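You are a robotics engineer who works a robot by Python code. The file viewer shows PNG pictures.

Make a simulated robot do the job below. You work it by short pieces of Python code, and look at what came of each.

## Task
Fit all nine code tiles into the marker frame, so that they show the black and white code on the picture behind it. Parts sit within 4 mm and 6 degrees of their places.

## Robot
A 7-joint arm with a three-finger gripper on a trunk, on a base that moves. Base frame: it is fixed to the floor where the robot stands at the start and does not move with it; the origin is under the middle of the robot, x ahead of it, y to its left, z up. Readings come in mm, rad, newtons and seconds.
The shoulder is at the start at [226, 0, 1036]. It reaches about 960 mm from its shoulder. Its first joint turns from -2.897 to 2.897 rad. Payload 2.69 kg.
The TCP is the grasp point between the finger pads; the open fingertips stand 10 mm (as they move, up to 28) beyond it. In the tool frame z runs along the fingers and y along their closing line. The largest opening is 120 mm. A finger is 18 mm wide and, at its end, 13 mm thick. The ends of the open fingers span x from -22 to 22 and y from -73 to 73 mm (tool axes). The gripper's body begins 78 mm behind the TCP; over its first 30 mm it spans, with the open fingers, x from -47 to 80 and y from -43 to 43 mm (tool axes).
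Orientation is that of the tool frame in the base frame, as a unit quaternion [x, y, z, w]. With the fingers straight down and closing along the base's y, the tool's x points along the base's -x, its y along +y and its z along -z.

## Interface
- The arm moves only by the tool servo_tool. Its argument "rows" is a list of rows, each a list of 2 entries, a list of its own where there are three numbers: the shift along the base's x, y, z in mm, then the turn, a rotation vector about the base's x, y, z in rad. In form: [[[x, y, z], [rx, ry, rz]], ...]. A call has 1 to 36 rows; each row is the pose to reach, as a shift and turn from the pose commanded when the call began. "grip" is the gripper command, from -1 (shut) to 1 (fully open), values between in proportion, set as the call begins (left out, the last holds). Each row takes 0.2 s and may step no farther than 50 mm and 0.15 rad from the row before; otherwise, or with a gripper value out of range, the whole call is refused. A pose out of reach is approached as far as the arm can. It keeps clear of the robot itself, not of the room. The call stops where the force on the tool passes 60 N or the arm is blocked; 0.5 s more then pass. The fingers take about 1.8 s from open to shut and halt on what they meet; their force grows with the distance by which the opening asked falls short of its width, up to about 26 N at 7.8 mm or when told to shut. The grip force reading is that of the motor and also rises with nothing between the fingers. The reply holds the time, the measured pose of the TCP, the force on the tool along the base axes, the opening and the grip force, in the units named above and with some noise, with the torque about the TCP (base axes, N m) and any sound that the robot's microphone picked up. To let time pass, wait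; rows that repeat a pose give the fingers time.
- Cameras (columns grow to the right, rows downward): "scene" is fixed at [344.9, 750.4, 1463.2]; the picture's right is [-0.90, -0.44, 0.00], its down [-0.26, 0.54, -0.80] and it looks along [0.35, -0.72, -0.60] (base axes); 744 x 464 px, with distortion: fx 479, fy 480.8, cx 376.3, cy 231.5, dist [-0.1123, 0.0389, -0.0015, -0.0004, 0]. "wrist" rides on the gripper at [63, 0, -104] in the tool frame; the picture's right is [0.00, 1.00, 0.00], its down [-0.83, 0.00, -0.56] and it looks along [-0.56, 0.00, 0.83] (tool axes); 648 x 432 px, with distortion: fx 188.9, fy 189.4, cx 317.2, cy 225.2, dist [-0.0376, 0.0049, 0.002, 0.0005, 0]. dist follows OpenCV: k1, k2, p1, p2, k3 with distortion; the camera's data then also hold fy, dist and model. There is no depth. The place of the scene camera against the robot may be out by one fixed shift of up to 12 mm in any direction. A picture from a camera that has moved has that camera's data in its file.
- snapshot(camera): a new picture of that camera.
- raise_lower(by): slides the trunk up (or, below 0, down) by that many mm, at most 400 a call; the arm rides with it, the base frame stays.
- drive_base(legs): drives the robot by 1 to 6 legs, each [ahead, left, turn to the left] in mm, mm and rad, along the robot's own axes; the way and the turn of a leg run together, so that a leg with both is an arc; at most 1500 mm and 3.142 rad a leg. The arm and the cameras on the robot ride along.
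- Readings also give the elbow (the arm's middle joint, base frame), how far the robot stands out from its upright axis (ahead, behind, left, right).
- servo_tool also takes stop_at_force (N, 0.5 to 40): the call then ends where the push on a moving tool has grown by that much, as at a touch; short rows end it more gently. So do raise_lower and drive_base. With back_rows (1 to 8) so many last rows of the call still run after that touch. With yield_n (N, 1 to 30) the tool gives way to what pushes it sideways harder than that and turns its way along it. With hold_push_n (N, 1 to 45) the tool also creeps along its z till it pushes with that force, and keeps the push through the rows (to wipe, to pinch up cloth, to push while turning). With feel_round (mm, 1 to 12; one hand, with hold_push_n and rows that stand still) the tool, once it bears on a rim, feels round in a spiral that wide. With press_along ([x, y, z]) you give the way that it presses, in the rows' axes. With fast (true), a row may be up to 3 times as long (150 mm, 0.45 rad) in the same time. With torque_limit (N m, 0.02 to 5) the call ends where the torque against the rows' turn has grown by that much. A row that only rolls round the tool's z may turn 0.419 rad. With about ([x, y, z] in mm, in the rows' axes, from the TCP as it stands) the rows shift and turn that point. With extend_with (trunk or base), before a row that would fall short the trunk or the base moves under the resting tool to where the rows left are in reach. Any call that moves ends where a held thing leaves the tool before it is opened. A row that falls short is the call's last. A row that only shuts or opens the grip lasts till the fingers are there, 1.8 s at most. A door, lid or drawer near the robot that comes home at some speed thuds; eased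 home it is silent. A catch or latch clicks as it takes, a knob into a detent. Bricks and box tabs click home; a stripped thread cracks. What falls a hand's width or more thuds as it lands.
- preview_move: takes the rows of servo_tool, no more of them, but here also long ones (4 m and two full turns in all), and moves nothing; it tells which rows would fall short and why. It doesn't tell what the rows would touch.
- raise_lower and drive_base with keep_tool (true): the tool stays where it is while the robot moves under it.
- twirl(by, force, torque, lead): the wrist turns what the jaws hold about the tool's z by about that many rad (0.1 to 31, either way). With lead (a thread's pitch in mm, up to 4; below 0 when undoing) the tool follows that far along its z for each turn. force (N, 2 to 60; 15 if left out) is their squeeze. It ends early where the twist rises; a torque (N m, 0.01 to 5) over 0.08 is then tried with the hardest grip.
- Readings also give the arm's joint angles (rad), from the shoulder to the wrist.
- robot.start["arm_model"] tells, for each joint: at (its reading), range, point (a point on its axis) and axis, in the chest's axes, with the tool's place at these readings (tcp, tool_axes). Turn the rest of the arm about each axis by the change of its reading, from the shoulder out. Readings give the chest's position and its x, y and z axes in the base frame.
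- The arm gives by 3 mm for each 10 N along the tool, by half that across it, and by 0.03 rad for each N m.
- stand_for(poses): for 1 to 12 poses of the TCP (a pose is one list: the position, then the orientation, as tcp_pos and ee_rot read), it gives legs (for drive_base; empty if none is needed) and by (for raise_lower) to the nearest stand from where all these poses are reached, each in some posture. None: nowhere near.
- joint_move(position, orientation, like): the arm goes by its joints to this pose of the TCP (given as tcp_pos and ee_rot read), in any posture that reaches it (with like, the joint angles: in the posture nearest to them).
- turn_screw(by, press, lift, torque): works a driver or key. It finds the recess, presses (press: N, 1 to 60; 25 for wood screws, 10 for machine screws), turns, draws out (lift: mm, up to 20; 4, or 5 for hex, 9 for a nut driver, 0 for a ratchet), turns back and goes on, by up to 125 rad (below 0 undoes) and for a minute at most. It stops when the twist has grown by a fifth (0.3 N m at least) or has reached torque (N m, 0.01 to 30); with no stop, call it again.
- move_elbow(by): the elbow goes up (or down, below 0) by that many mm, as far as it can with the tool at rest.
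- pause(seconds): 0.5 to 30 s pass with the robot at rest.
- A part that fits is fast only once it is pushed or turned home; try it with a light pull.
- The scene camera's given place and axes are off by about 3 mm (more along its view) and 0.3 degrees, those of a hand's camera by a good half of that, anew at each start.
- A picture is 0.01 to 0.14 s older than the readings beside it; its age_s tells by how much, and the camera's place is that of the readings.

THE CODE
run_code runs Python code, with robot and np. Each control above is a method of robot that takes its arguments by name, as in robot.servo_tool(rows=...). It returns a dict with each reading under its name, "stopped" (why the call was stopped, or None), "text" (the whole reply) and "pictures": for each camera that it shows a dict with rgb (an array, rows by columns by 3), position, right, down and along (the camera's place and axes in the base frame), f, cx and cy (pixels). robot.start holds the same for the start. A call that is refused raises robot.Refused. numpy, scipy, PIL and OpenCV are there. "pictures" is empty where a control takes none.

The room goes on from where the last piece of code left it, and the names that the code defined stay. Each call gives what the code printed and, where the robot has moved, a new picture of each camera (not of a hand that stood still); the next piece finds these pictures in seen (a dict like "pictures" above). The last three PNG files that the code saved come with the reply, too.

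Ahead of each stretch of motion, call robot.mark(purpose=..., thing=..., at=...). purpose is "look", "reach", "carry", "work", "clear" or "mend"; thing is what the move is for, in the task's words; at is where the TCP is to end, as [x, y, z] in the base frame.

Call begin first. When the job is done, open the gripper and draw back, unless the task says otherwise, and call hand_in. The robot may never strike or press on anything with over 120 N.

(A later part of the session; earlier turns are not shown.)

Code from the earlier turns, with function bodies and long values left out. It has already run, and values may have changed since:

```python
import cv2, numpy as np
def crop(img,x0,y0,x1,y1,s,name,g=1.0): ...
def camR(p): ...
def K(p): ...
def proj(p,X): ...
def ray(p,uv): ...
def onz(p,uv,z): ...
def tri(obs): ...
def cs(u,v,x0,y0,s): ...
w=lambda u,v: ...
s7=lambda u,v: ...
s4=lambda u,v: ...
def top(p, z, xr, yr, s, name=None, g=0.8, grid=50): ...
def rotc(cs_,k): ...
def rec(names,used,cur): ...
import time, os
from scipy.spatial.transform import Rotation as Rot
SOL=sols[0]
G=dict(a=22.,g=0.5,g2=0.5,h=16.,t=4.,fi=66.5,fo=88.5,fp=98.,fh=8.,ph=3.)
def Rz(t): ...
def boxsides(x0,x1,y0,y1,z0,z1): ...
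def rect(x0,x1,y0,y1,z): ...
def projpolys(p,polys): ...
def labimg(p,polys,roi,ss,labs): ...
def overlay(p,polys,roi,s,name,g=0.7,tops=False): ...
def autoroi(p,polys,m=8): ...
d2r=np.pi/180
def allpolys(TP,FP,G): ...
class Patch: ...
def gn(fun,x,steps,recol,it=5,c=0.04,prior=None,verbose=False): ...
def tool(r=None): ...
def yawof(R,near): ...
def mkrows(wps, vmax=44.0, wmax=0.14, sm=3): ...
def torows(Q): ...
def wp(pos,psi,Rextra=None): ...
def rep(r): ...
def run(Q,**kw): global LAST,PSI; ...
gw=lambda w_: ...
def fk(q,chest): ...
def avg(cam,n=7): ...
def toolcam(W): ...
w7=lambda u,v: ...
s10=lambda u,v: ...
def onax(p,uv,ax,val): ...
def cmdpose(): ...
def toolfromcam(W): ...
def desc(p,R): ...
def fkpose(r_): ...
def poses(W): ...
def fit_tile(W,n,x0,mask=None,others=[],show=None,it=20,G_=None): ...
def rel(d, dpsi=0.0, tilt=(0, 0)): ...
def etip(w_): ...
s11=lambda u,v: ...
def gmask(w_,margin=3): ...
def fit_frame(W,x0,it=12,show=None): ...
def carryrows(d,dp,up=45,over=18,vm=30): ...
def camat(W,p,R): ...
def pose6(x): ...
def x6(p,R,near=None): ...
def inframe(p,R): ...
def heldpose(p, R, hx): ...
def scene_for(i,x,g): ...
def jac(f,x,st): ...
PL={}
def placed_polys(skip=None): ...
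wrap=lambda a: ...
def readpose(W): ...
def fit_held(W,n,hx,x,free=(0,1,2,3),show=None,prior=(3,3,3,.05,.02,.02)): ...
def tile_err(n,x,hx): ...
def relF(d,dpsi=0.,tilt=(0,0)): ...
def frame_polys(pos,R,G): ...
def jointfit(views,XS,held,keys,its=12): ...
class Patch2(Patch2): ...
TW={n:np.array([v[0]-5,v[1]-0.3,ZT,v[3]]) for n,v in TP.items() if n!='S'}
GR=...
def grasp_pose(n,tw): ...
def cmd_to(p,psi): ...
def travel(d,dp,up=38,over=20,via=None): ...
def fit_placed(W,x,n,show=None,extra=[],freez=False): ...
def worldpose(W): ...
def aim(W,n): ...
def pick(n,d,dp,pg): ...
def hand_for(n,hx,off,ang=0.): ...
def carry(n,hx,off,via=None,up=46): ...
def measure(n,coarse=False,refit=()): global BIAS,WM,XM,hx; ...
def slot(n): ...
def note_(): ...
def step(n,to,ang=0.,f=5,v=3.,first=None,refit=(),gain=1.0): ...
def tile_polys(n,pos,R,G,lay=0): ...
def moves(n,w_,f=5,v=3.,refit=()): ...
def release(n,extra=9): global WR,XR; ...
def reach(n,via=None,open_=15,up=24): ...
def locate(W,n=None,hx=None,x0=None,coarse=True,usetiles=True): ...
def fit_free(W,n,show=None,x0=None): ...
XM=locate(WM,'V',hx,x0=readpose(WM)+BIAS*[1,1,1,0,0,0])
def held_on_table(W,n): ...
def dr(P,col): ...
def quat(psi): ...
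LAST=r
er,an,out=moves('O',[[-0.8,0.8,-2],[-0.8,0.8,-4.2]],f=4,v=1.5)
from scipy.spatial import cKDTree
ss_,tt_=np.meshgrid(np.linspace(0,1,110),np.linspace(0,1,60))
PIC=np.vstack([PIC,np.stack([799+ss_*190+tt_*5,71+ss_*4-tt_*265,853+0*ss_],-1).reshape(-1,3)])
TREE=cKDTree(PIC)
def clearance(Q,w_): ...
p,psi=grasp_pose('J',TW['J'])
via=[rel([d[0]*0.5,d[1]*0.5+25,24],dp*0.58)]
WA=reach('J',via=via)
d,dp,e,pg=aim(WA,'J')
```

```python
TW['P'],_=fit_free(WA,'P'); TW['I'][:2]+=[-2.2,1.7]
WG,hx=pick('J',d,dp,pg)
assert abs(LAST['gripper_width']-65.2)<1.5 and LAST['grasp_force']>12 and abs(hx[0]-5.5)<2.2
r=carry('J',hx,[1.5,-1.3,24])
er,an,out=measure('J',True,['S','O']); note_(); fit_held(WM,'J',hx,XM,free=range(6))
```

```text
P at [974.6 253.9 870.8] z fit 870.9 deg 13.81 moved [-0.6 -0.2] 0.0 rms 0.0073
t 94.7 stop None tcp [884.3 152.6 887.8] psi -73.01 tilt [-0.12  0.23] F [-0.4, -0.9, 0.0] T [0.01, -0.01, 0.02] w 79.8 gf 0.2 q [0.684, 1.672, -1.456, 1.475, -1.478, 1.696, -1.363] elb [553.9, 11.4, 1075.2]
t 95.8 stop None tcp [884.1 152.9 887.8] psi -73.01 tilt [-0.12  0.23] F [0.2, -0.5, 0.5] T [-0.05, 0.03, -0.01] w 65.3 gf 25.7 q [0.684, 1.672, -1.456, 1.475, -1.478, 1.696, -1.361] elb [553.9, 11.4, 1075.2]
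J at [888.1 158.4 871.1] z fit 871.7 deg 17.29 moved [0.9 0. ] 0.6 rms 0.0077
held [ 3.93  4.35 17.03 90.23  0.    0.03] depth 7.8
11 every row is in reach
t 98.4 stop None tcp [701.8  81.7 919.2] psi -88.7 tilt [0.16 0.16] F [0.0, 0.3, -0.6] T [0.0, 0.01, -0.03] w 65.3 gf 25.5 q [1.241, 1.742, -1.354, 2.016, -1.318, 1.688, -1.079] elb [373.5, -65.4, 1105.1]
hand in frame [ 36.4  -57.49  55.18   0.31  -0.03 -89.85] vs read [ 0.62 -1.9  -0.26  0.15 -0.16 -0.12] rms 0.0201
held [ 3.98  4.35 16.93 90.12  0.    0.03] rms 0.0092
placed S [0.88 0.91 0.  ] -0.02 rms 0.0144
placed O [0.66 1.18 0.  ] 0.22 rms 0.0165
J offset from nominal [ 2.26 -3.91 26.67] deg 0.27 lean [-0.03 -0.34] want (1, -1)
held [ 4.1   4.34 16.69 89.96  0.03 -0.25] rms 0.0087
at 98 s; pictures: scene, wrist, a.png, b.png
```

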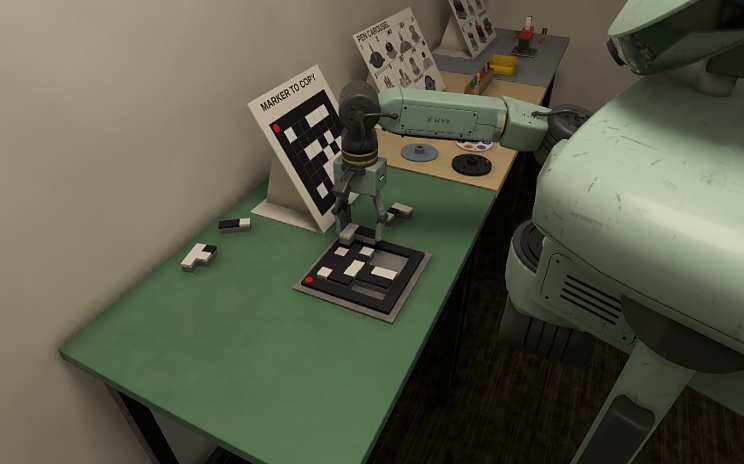

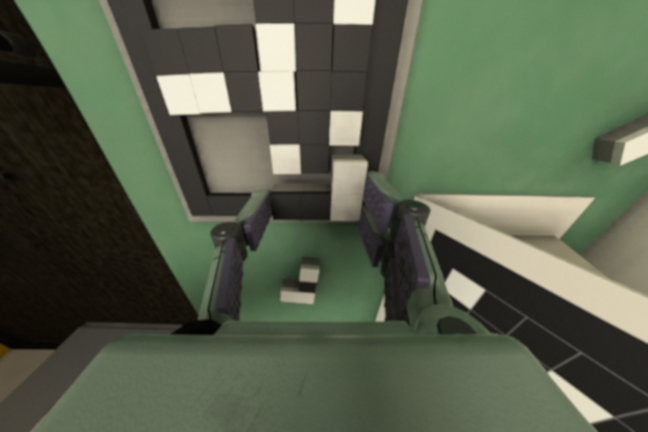

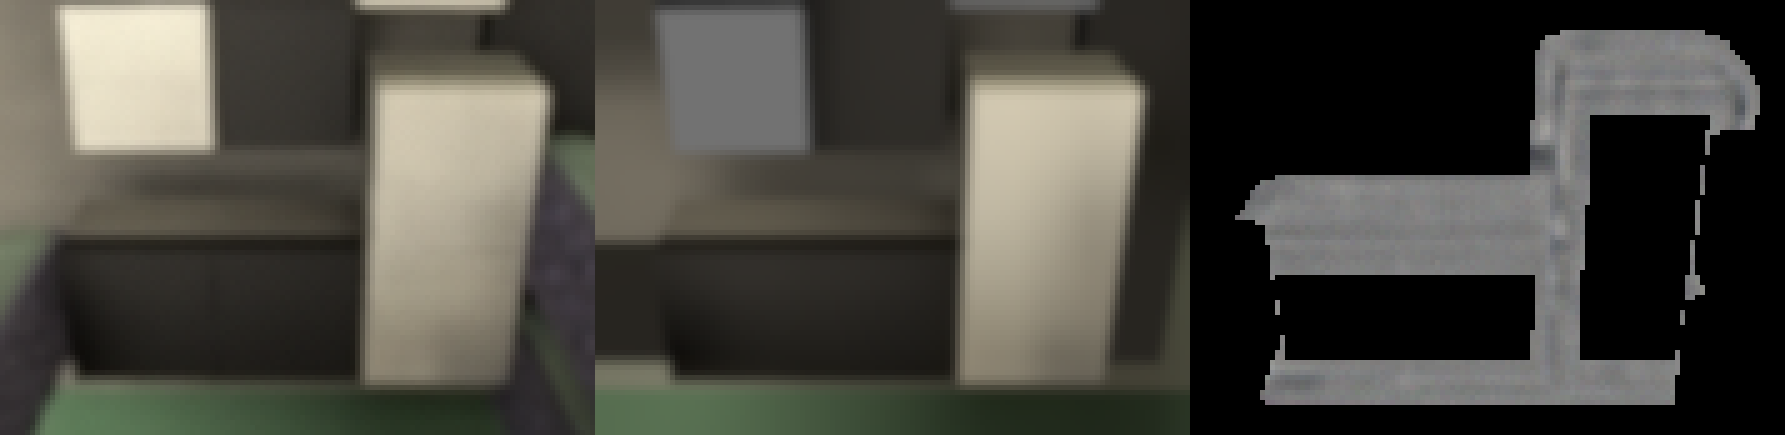

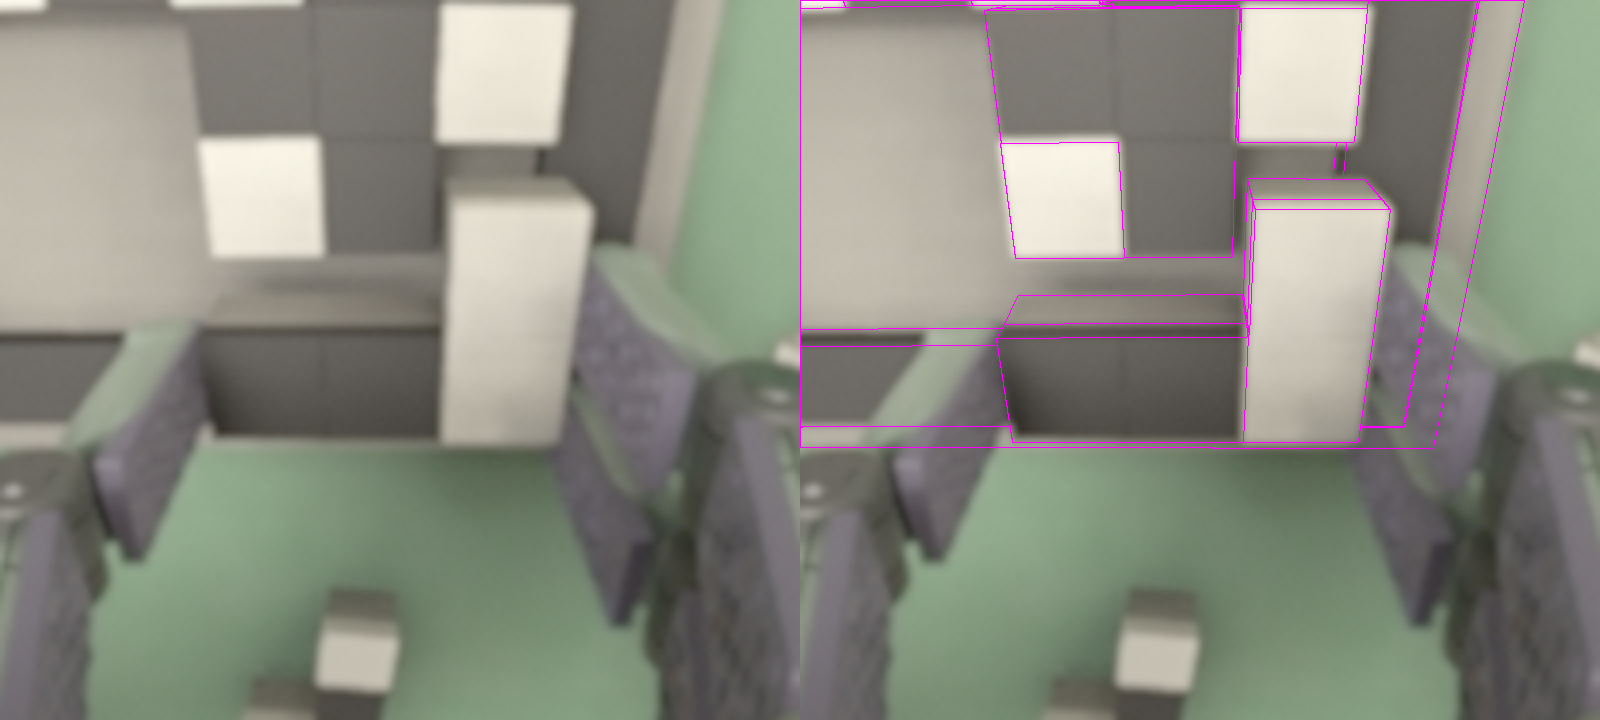

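```python
er,an,out=moves('J',[[-0.7,2.6,-7,-0.2],[-1.6,3.4,-13,-0.2],[-1.6,3.4,-16,-0.2]],f=4,v=3.5,refit=['S','O'])
```

```text
t 100.0 stop None tcp [700.5  86.2 903.6] psi -89.35 tilt [0.08 0.08] F [0.9, -0.2, 0.3] T [0.0, 0.02, -0.02] w 65.3 gf 25.7 q [1.243, 1.724, -1.386, 2.042, -1.346, 1.665, -1.054] elb [375.4, -65.2, 1098.4]
hand in frame [ 35.06 -52.99  38.13   0.21  -0.02 -90.31] vs read [ 0.63 -1.33 -0.94  0.13 -0.12 -0.  ] rms 0.0227
held [ 4.08  4.37 16.84 90.02  0.    0.03] rms 0.0185
placed S [ 0.85  0.99 -0.  ] 0.03 rms 0.0141
placed O [0.46 1.32 0.  ] -0.42 rms 0.0186
J offset from nominal [0.95 0.63 9.71] deg -0.29 lean [-0.02 -0.24] want (1, -1)
at 100 s; pictures: scene, wrist, a.png, b.png
```

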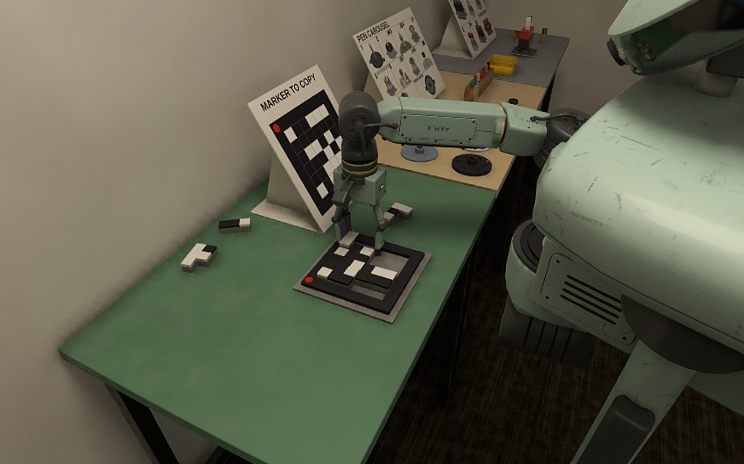

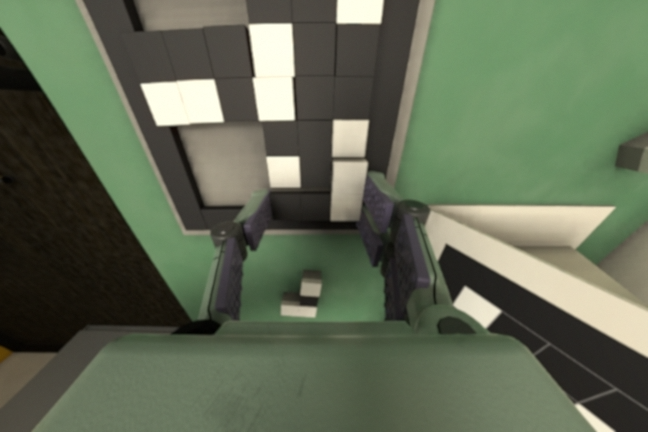

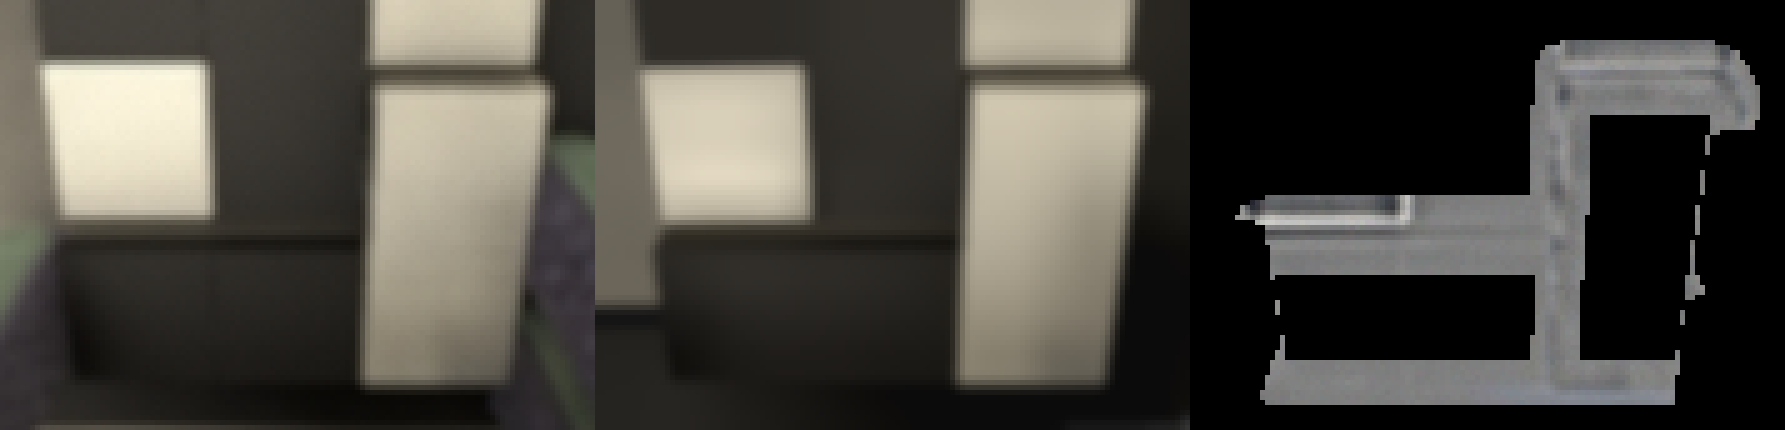

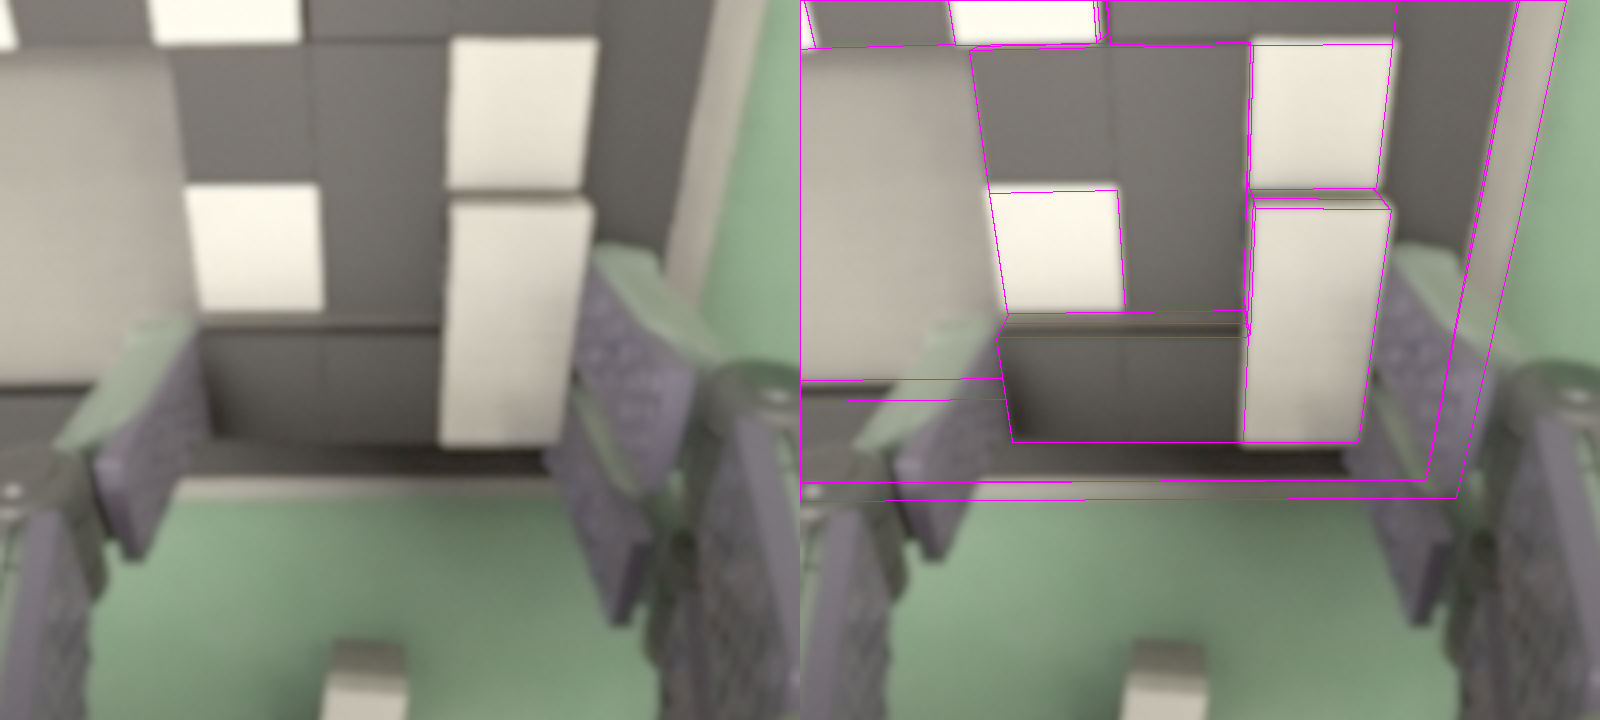

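```python
er,an,out=moves('J',[[-0.3,-0.3,-1.5],[-0.3,-0.8,-6],[-0.2,-1.1,-9.8]],f=4,v=2.5)
```

```text
t 101.3 stop None tcp [698.6  83.8 894.1] psi -89.35 tilt [0.24 0.24] F [-0.4, 0.7, 1.3] T [0.0, 0.02, 0.01] w 65.3 gf 25.3 q [1.246, 1.714, -1.401, 2.049, -1.363, 1.655, -1.056] elb [372.4, -65.3, 1092.6]
hand in frame [ 34.21 -54.1   29.09   0.21   0.07 -90.31] vs read [ 1.17 -0.48 -0.51 -0.   -0.14  0.04] rms 0.0242
held [ 4.06  4.38 16.83 90.05  0.    0.03] rms 0.0228
J offset from nominal [ 0.09 -0.5   0.67] deg -0.26 lean [ 0.07 -0.25] want (1, -1)
at 101 s; pictures: scene, wrist, a.png, b.png
```

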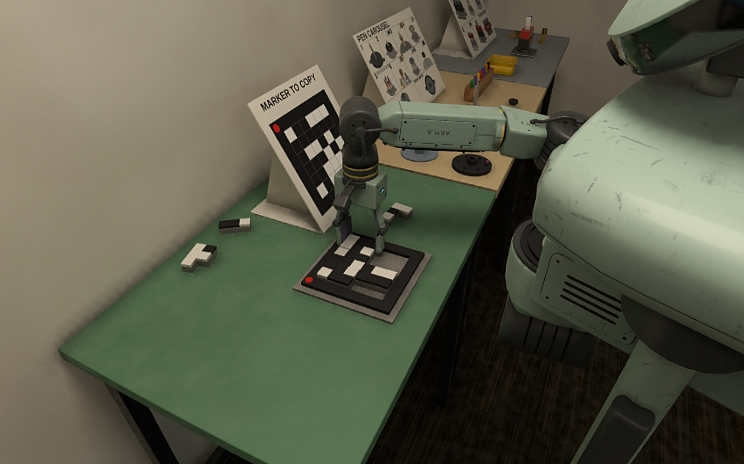

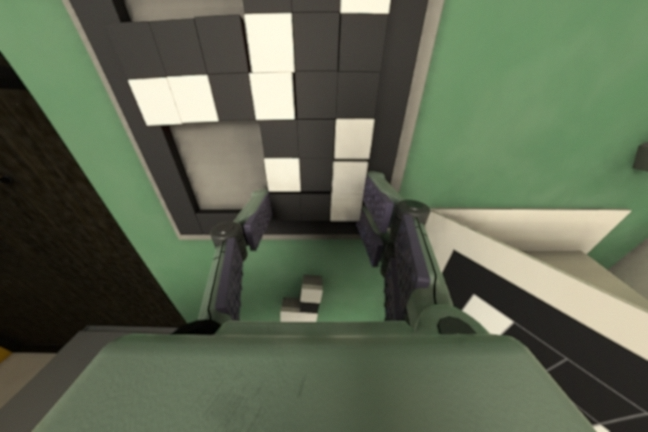

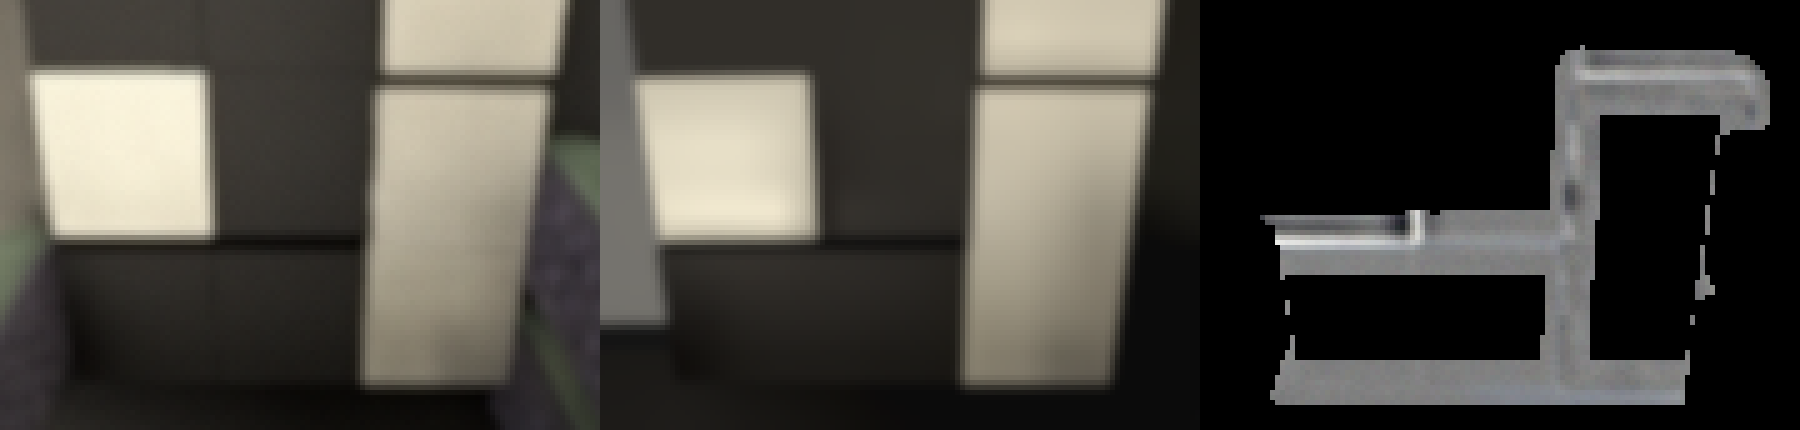

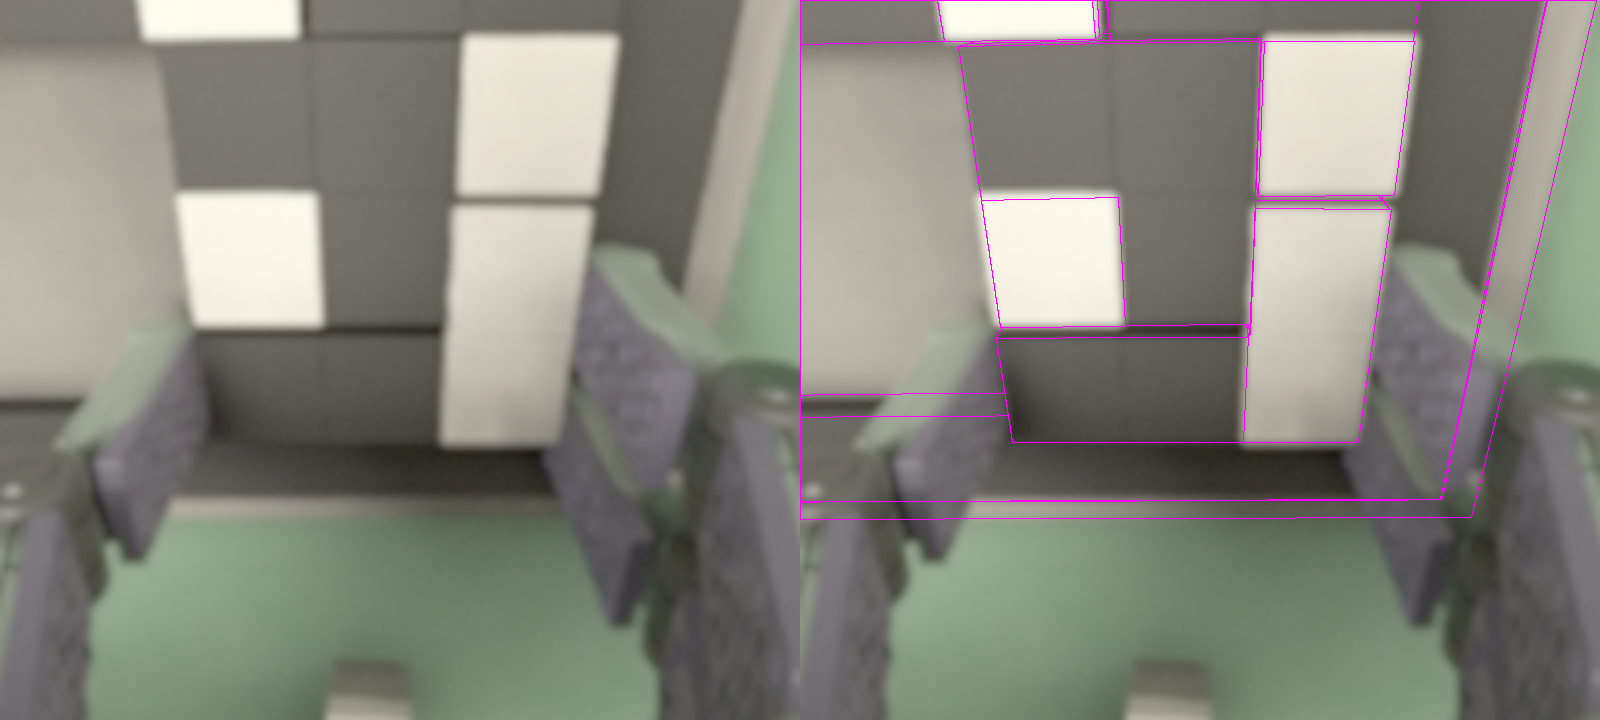

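```python
if release('J'):
    WRJ,XRJ=WR,XR
    WA=reach('L'); d,dp,e,pg=aim(WA,'L')
```

```text
J offset from nominal [ 0.09 -0.5   0.67] deg -0.26 lean [ 0.07 -0.25] want (1, -1)
t 103.4 stop None tcp [698.9  86.  910.6] psi -89.35 tilt [0.24 0.24] F [0.1, -0.8, 0.1] T [0.03, -0.02, -0.02] w 73.5 gf 0.0 q [1.244, 1.733, -1.372, 2.035, -1.332, 1.674, -1.059] elb [373.4, -63.7, 1099.0]
hand in frame [ 34.26 -54.33  45.35   0.24   0.11 -90.29] vs read [ 1.37 -2.02 -1.17  0.06 -0.11  0.02] rms 0.0227
placed J [ 0.11 -0.71  0.  ] -0.26 rms 0.0251
placed J [ 0.01 -0.53  0.7 ] -0.24 rms 0.0245
9 every row is in reach
t 105.6 stop None tcp [695.3 -46.8 914. ] psi -95.35 tilt [-0.07  0.25] F [-0.7, 0.6, -0.2] T [-0.01, -0.01, 0.0] w 35.7 gf 0.0 q [1.339, 1.714, -1.398, 1.77, -1.393, 1.714, -1.318] elb [341.4, -70.4, 1091.6]
still? 13.0
L at [687.1 -53.5 871.2] z fit 871.7 deg -5.95 moved [-1.2  0. ] -0.0 rms 0.009
move [ -1.91  -0.21 -24.49] -0.33
at 106 s; pictures: scene, wrist, a.png
```

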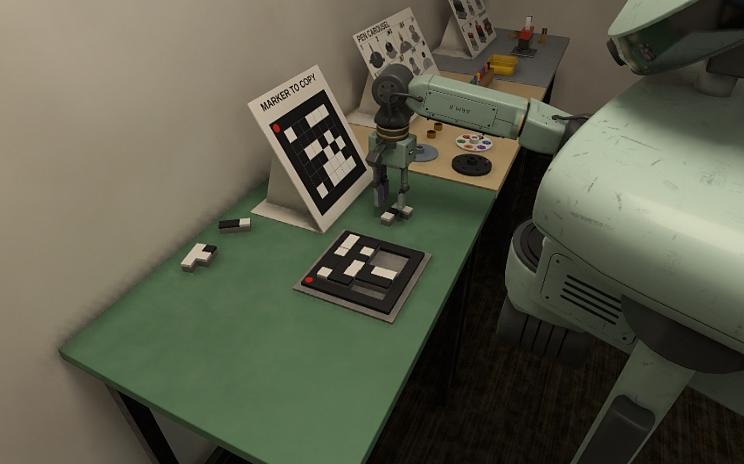

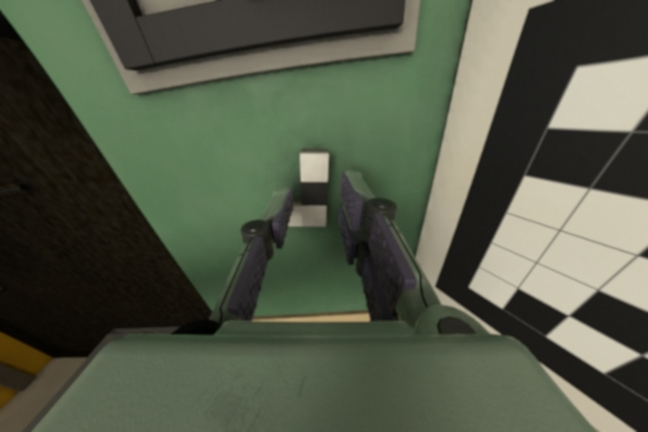

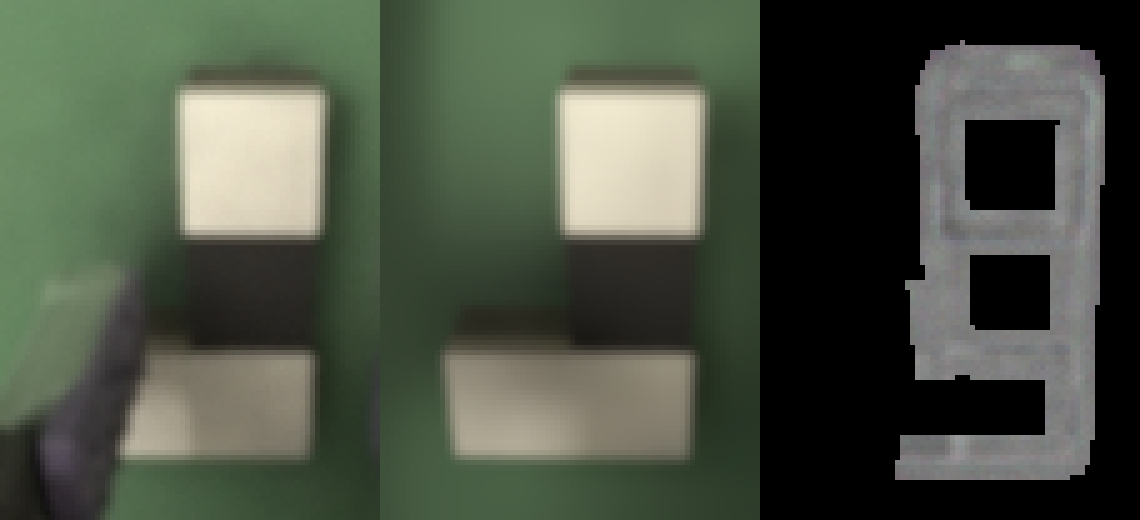

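```python
WG,hx=pick('L',d+[0,0.5,0.5],dp,pg)
assert abs(LAST['gripper_width']-21.2)<1.5 and LAST['grasp_force']>12 and abs(hx[0]+8)<3
r=carry('L',hx,[-0.8,0.5,23.5])
er,an,out=measure('L',True,['J','O']); note_(); fit_held(WM,'L',hx,XM,free=range(6))
```

```text
t 107.2 stop None tcp [693.8 -48.3 888.7] psi -95.84 tilt [0.02 0.32] F [-0.4, -0.6, 0.5] T [0.02, 0.0, 0.0] w 35.7 gf 0.1 q [1.349, 1.686, -1.435, 1.791, -1.428, 1.682, -1.307] elb [333.1, -74.8, 1082.2]
t 108.2 stop None tcp [693.7 -48.3 888.5] psi -95.84 tilt [0.02 0.32] F [0.1, 0.5, 0.5] T [0.0, 0.01, -0.02] w 21.4 gf 20.7 q [1.349, 1.684, -1.435, 1.792, -1.428, 1.682, -1.307] elb [333.1, -74.8, 1082.2]
L at [687.1 -53.4 870.8] z fit 870.9 deg -5.94 moved [0.  0.1] 0.0 rms 0.009
held [-6.67 -6.81 18.34 89.84  0.    0.07] depth 8.2
16 every row is in reach
t 111.8 stop None tcp [632.2  81.  917.2] psi -178.74 tilt [-0.    0.11] F [-0.5, 0.1, -1.1] T [-0.03, 0.0, -0.01] w 21.4 gf 21.8 q [1.47, 1.894, -1.379, 2.208, -1.199, 1.529, 0.443] elb [296.4, -52.1, 1155.7]
hand in frame [ -33.81  -57.78   53.39   -0.      0.11 -179.64] vs read [ 0.4  -2.43 -0.17  0.03  0.01  0.08] rms 0.0204
held [-6.7  -6.73 18.19 89.85  0.    0.07] rms 0.01
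placed J [ 0.14 -1.03  0.  ] -0.42 rms 0.0183
placed O [0.34 1.1  0.  ] -0.38 rms 0.0152
L offset from nominal [-2.09 -1.6  23.62] deg 0.23 lean [0.04 0.  ] want (-1, -1)
held [-6.55 -6.75 17.88 89.85 -0.29  0.11] rms 0.0102
at 112 s; pictures: scene, wrist, a.png, b.png
```

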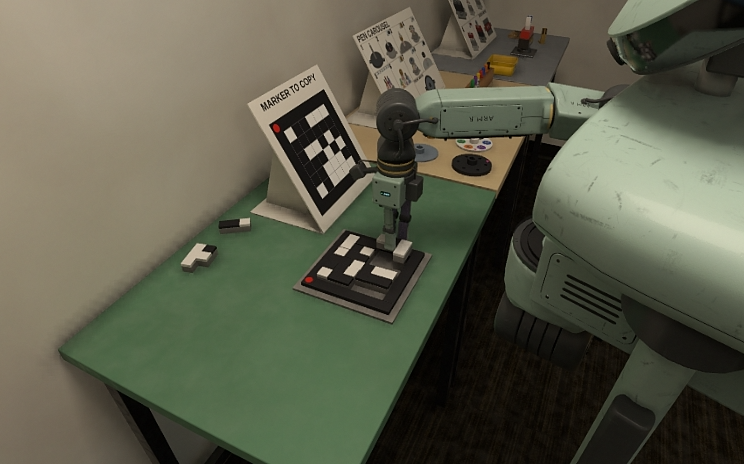

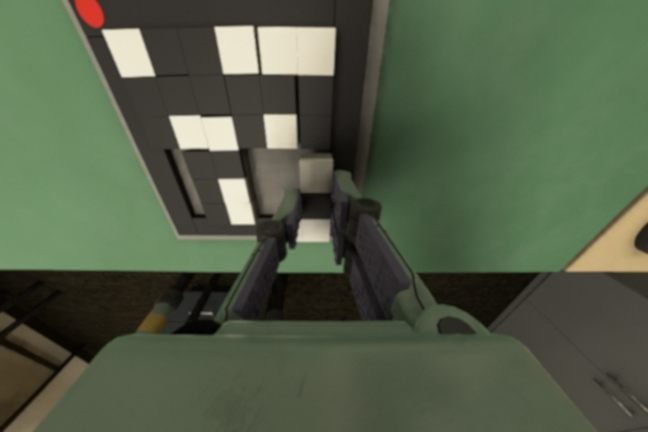

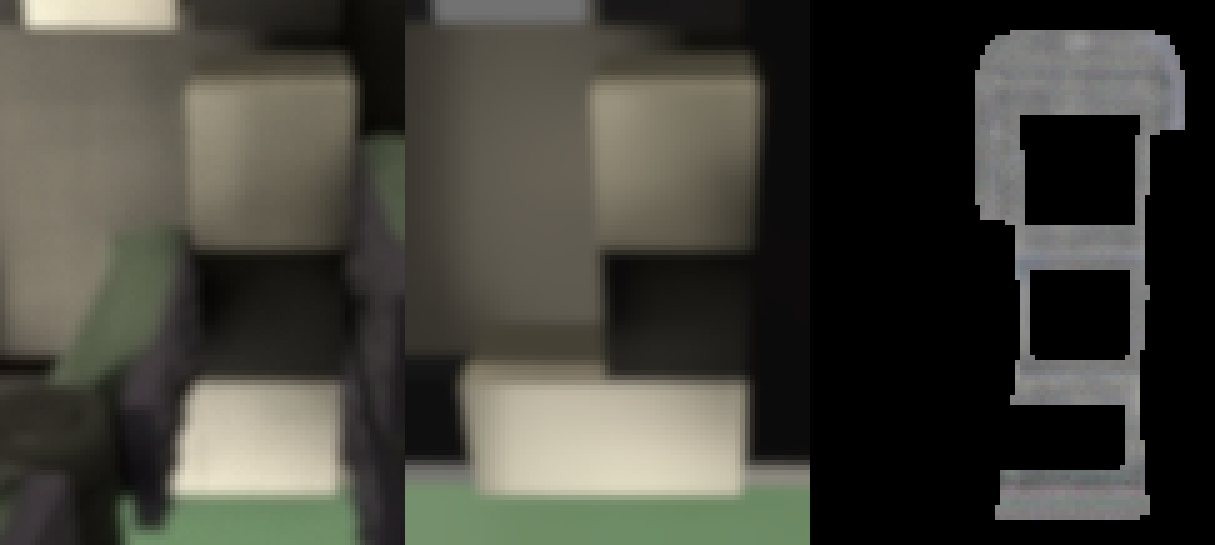

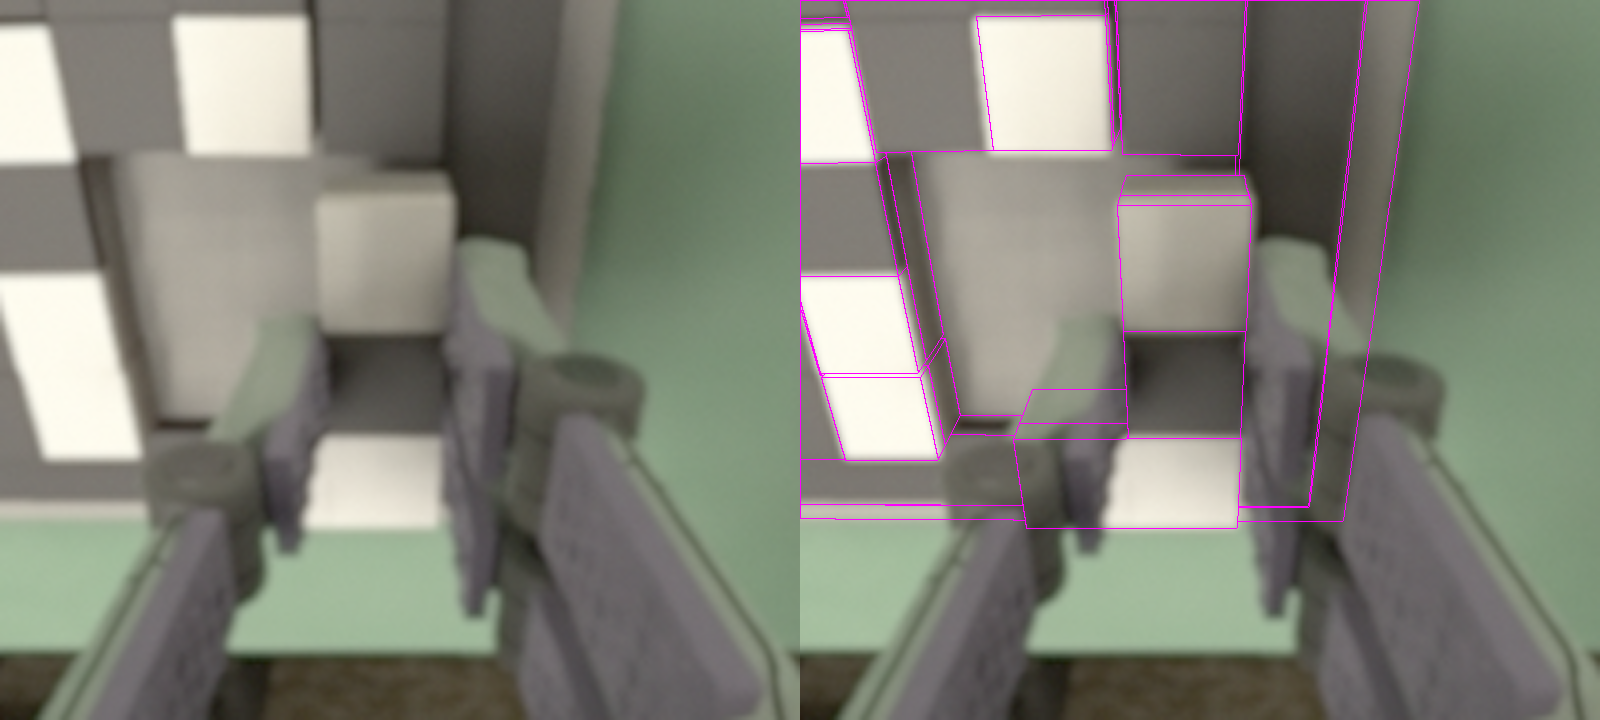

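```python
ZS=11.6
def slot(n):
    rc=np.mean(list(SOL[n][3]),0); return np.array([(2.5-rc[0])*22,(2.5-rc[1])*22,ZS]),SOL[n][0]*np.pi/2
def bundle(VW,its=7,freez=False):
    global ZS
    names=list(PL); nv=len(VW); XS=[np.array(v[1]) for v in VW]; X0=[x.copy() for x in XS]
    y=np.r_[np.concatenate([PL[n][[0,1,3]] for n in names]),ZS]; y0=y.copy(); F0=frame_polys(np.zeros(3),np.eye(3),G)
    def sf(i,z):
        yy=z[6:]; return F0+sum([tile_polys(n,np.array([yy[3*k],yy[3*k+1],yy[-1]]),Rz(yy[3*k+2]),G) for k,n in enumerate(names)],[]),camat(VW[i][0],*pose6(z[:6]))
    PS=[]
    for i,(W,x,n,h) in enumerate(VW):
        P,c=sf(i,np.r_[x,y]); mk=gmask(W['w'])
        if n: mk=mk&(cv2.dilate(labimg(c,tile_polys(n,*heldpose(*pose6(x),h),G,lay=10),(0,0,648,432),1,{}),np.ones((7,7),np.uint8))==0)
        PS.append(Patch2(c,P,1.0,2.2,0,ss=8,m=10,band=4,mask=mk))
    st=np.r_[[.3,.3,.3,.002,.002,.002],[.2,.2,.006]*len(names),.3]; N=6*nv+len(y)
    for it in range(its):
        Hh=np.zeros((N,N)); gv=np.zeros(N); es=[]
        for i in range(nv):
            z=np.r_[XS[i],y]; f=lambda z: PS[i].res(*sf(i,z)); PS[i].colors(*sf(i,z)); r_=f(z); J=jac(f,z,st); wt=1/(1+(r_/0.03)**2)
            ix=np.r_[6*i:6*i+6,6*nv:N]; Hh[np.ix_(ix,ix)]+=J.T@(J*wt[:,None]); gv[ix]+=J.T@(wt*r_); es.append(np.sqrt((r_**2).mean()))
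            pw=(0.06/np.array([5,5,5,.003,.003,.003]))**2; Hh[ix[:6],ix[:6]]+=pw; gv[ix[:6]]+=pw*(XS[i]-X0[i])
        pw=(0.06/np.r_[[1,1,.02]*len(names),2 if freez else 1e-3])**2; ix=np.r_[6*nv:N]; Hh[ix,ix]+=pw; gv[ix]+=pw*(y-y0)
        dx=-np.linalg.solve(Hh,gv)*1.25
        for i in range(nv): XS[i]=XS[i]+dx[6*i:6*i+6]
        y=y+dx[6*nv:]
    ZS=y[-1]; print('rms',np.round(es,4),'top z',round(ZS,2))
    for k,n in enumerate(names):
        PL[n]=np.array([y[3*k],y[3*k+1],ZS,y[3*k+2]]); print(' ',n,(PL[n][:2]-slot(n)[0][:2]).round(2),round(wrap(PL[n][3]-slot(n)[1])/d2r,2),end=';')
    print(); return XS
t0=time.time(); _,XM=bundle([(WRJ,XRJ,None,None),(WM,XM,'L',hx)],8,True); tile_err('L',XM,hx); print(time.time()-t0)
```

```text
rms [0.009 0.009] top z 12.16
  S [0.56 0.76] 0.03;  U [0.71 0.32] -0.01;  V [-0.44 -0.18] 0.63;  T [-0.83  0.63] 0.39;  O [0.27 1.03] -0.41;  J [-0.01 -1.03] -0.32;
L offset from nominal [-2.17 -1.58 23.21] deg 0.26 lean [0.01 0.11] want (-1, -1)
12.747583150863647
at 112 s; pictures: none, as the robot has not moved
```

```python
ZS=12.1
for v in PL.values(): v[2]=ZS
er,an,out=moves('L',[[1.2,1.2,-5,-0.2],[1.7,1.6,-13,-0.2]],f=4,v=3.5)
if -1.0<er[0]<0.5 and -0.9<er[1]<1.5 and not LAST['stopped']:
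    dx,dy=-0.8-er[0],-0.9-er[1]
    er,an,out=moves('L',[[0,0,-4.5],[dx,dy,-er[2]+2],[dx,dy,-er[2]-0.3]],f=4,v=2.5)
```

```text
t 113.1 stop None tcp [633.5  82.4 905.9] psi -178.62 tilt [-0.12  0.11] F [-0.2, -0.5, -0.2] T [0.0, -0.01, 0.01] w 21.4 gf 20.9 q [1.459, 1.885, -1.407, 2.22, -1.223, 1.51, 0.456] elb [299.3, -54.2, 1150.6]
hand in frame [ -32.42  -55.06   41.99   -0.13    0.07 -179.53] vs read [ 0.2  -1.46 -0.07 -0.04 -0.05  0.08] rms 0.0091
held [-6.66 -6.7  18.07 89.93  0.    0.07] rms 0.0107
L offset from nominal [-0.66  1.04 11.81] deg 0.42 lean [-0.    0.13] want (-1, -1)
t 114.6 stop None tcp [634.7  81.5 895.2] psi -178.62 tilt [-0.    0.11] F [-0.2, -1.2, 0.9] T [0.05, 0.03, -0.02] w 21.4 gf 21.1 q [1.454, 1.873, -1.435, 2.225, -1.25, 1.494, 0.459] elb [300.3, -56.3, 1147.9]
hand in frame [ -31.78  -55.98   30.63   -0.1     0.08 -179.53] vs read [-0.42 -1.69 -0.11 -0.13 -0.07  0.07] rms 0.0093
held [-6.66 -6.7  18.08 89.94  0.    0.07] rms 0.0113
L offset from nominal [-0.02  0.13  0.44] deg 0.41 lean [0.01 0.1 ] want (-1, -1)
at 115 s; pictures: scene, wrist, a.png, b.png
```

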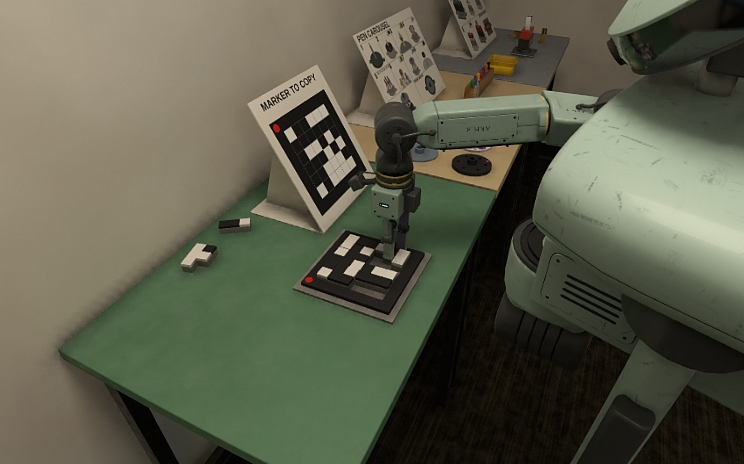

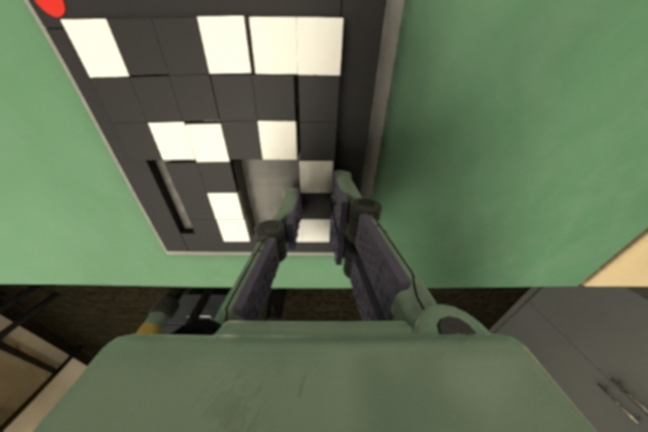

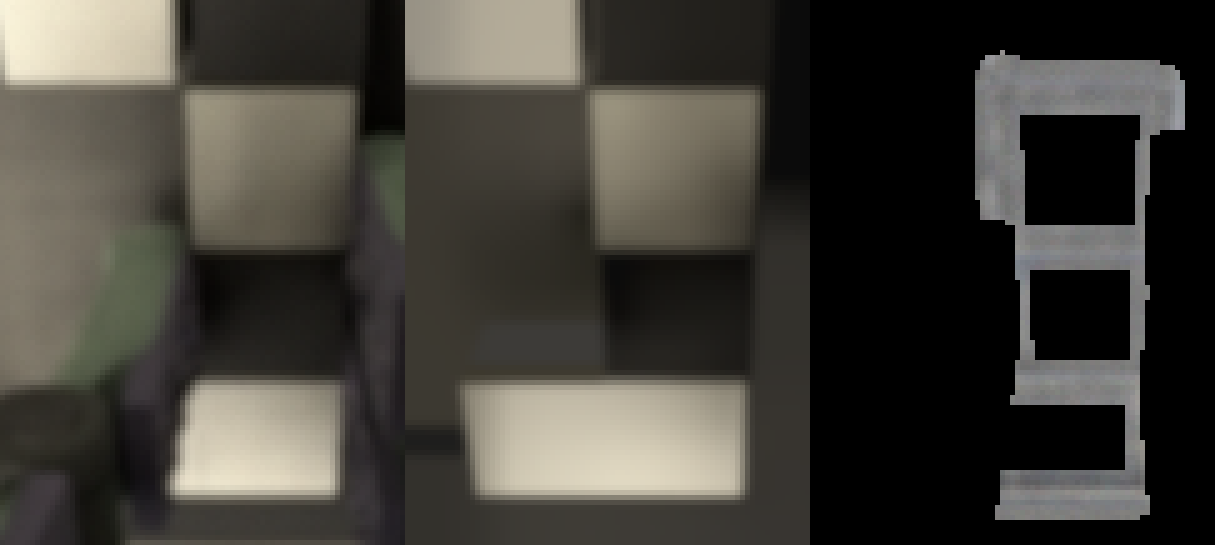

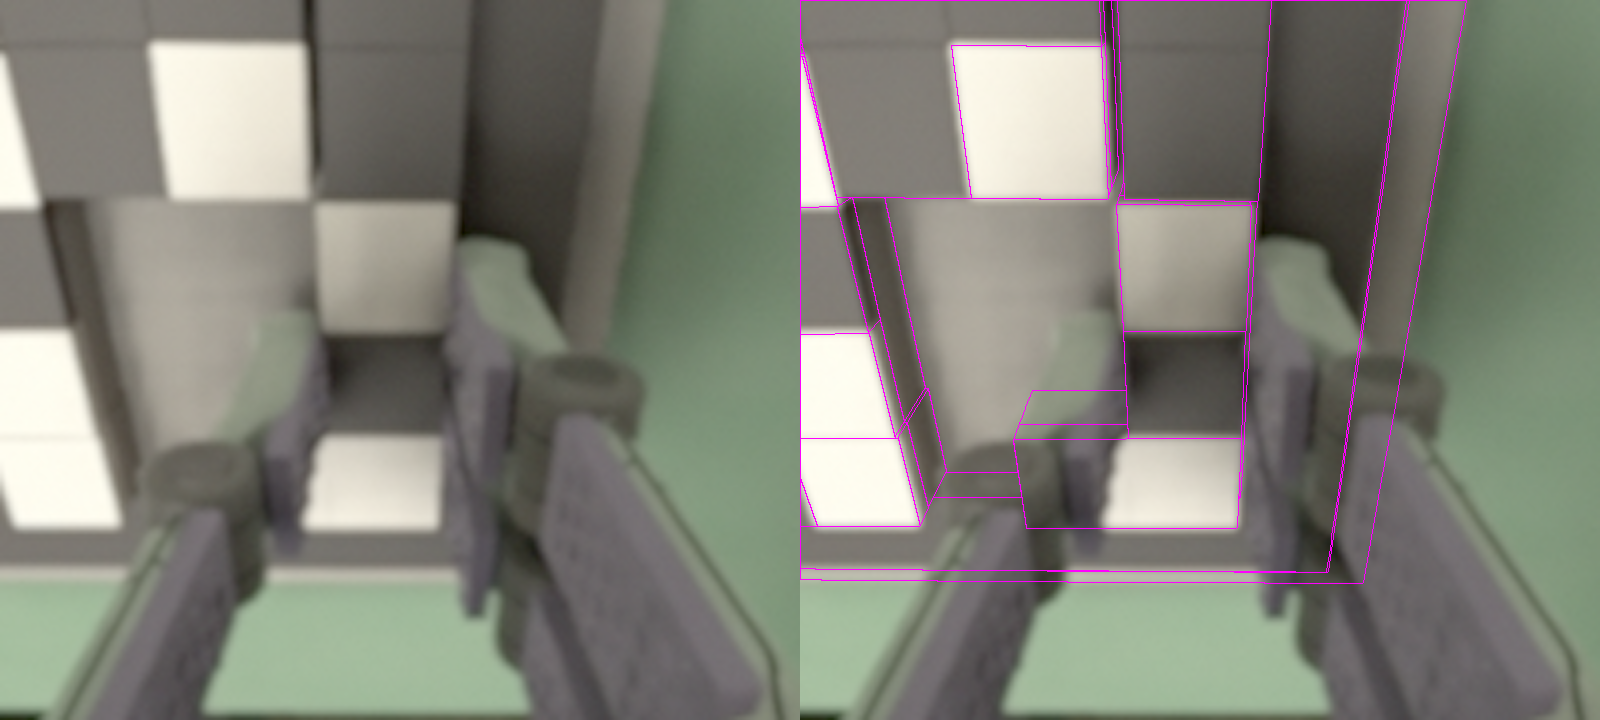

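```python
er,an,out=moves('L',[[-1.3,-1.3,0.3,-0.4]],f=4,v=1.0)
```

```text
t 115.4 stop None tcp [635.1  81.3 895. ] psi -179.08 tilt [0.23 0.  ] F [0.9, 0.8, -0.1] T [0.05, -0.07, 0.02] w 21.4 gf 21.2 q [1.459, 1.871, -1.433, 2.225, -1.248, 1.494, 0.461] elb [301.2, -53.9, 1147.4]
hand in frame [ -32.24  -57.22   30.61    0.06   -0.   -179.98] vs read [-0.76 -2.34 -0.34 -0.17 -0.01  0.1 ] rms 0.0086
held [-6.65 -6.7  18.06 89.94  0.    0.07] rms 0.011
L offset from nominal [-0.39 -1.01  0.45] deg -0.03 lean [-0.07 -0.06] want (-1, -1)
at 115 s; pictures: scene, wrist, a.png, b.png
```

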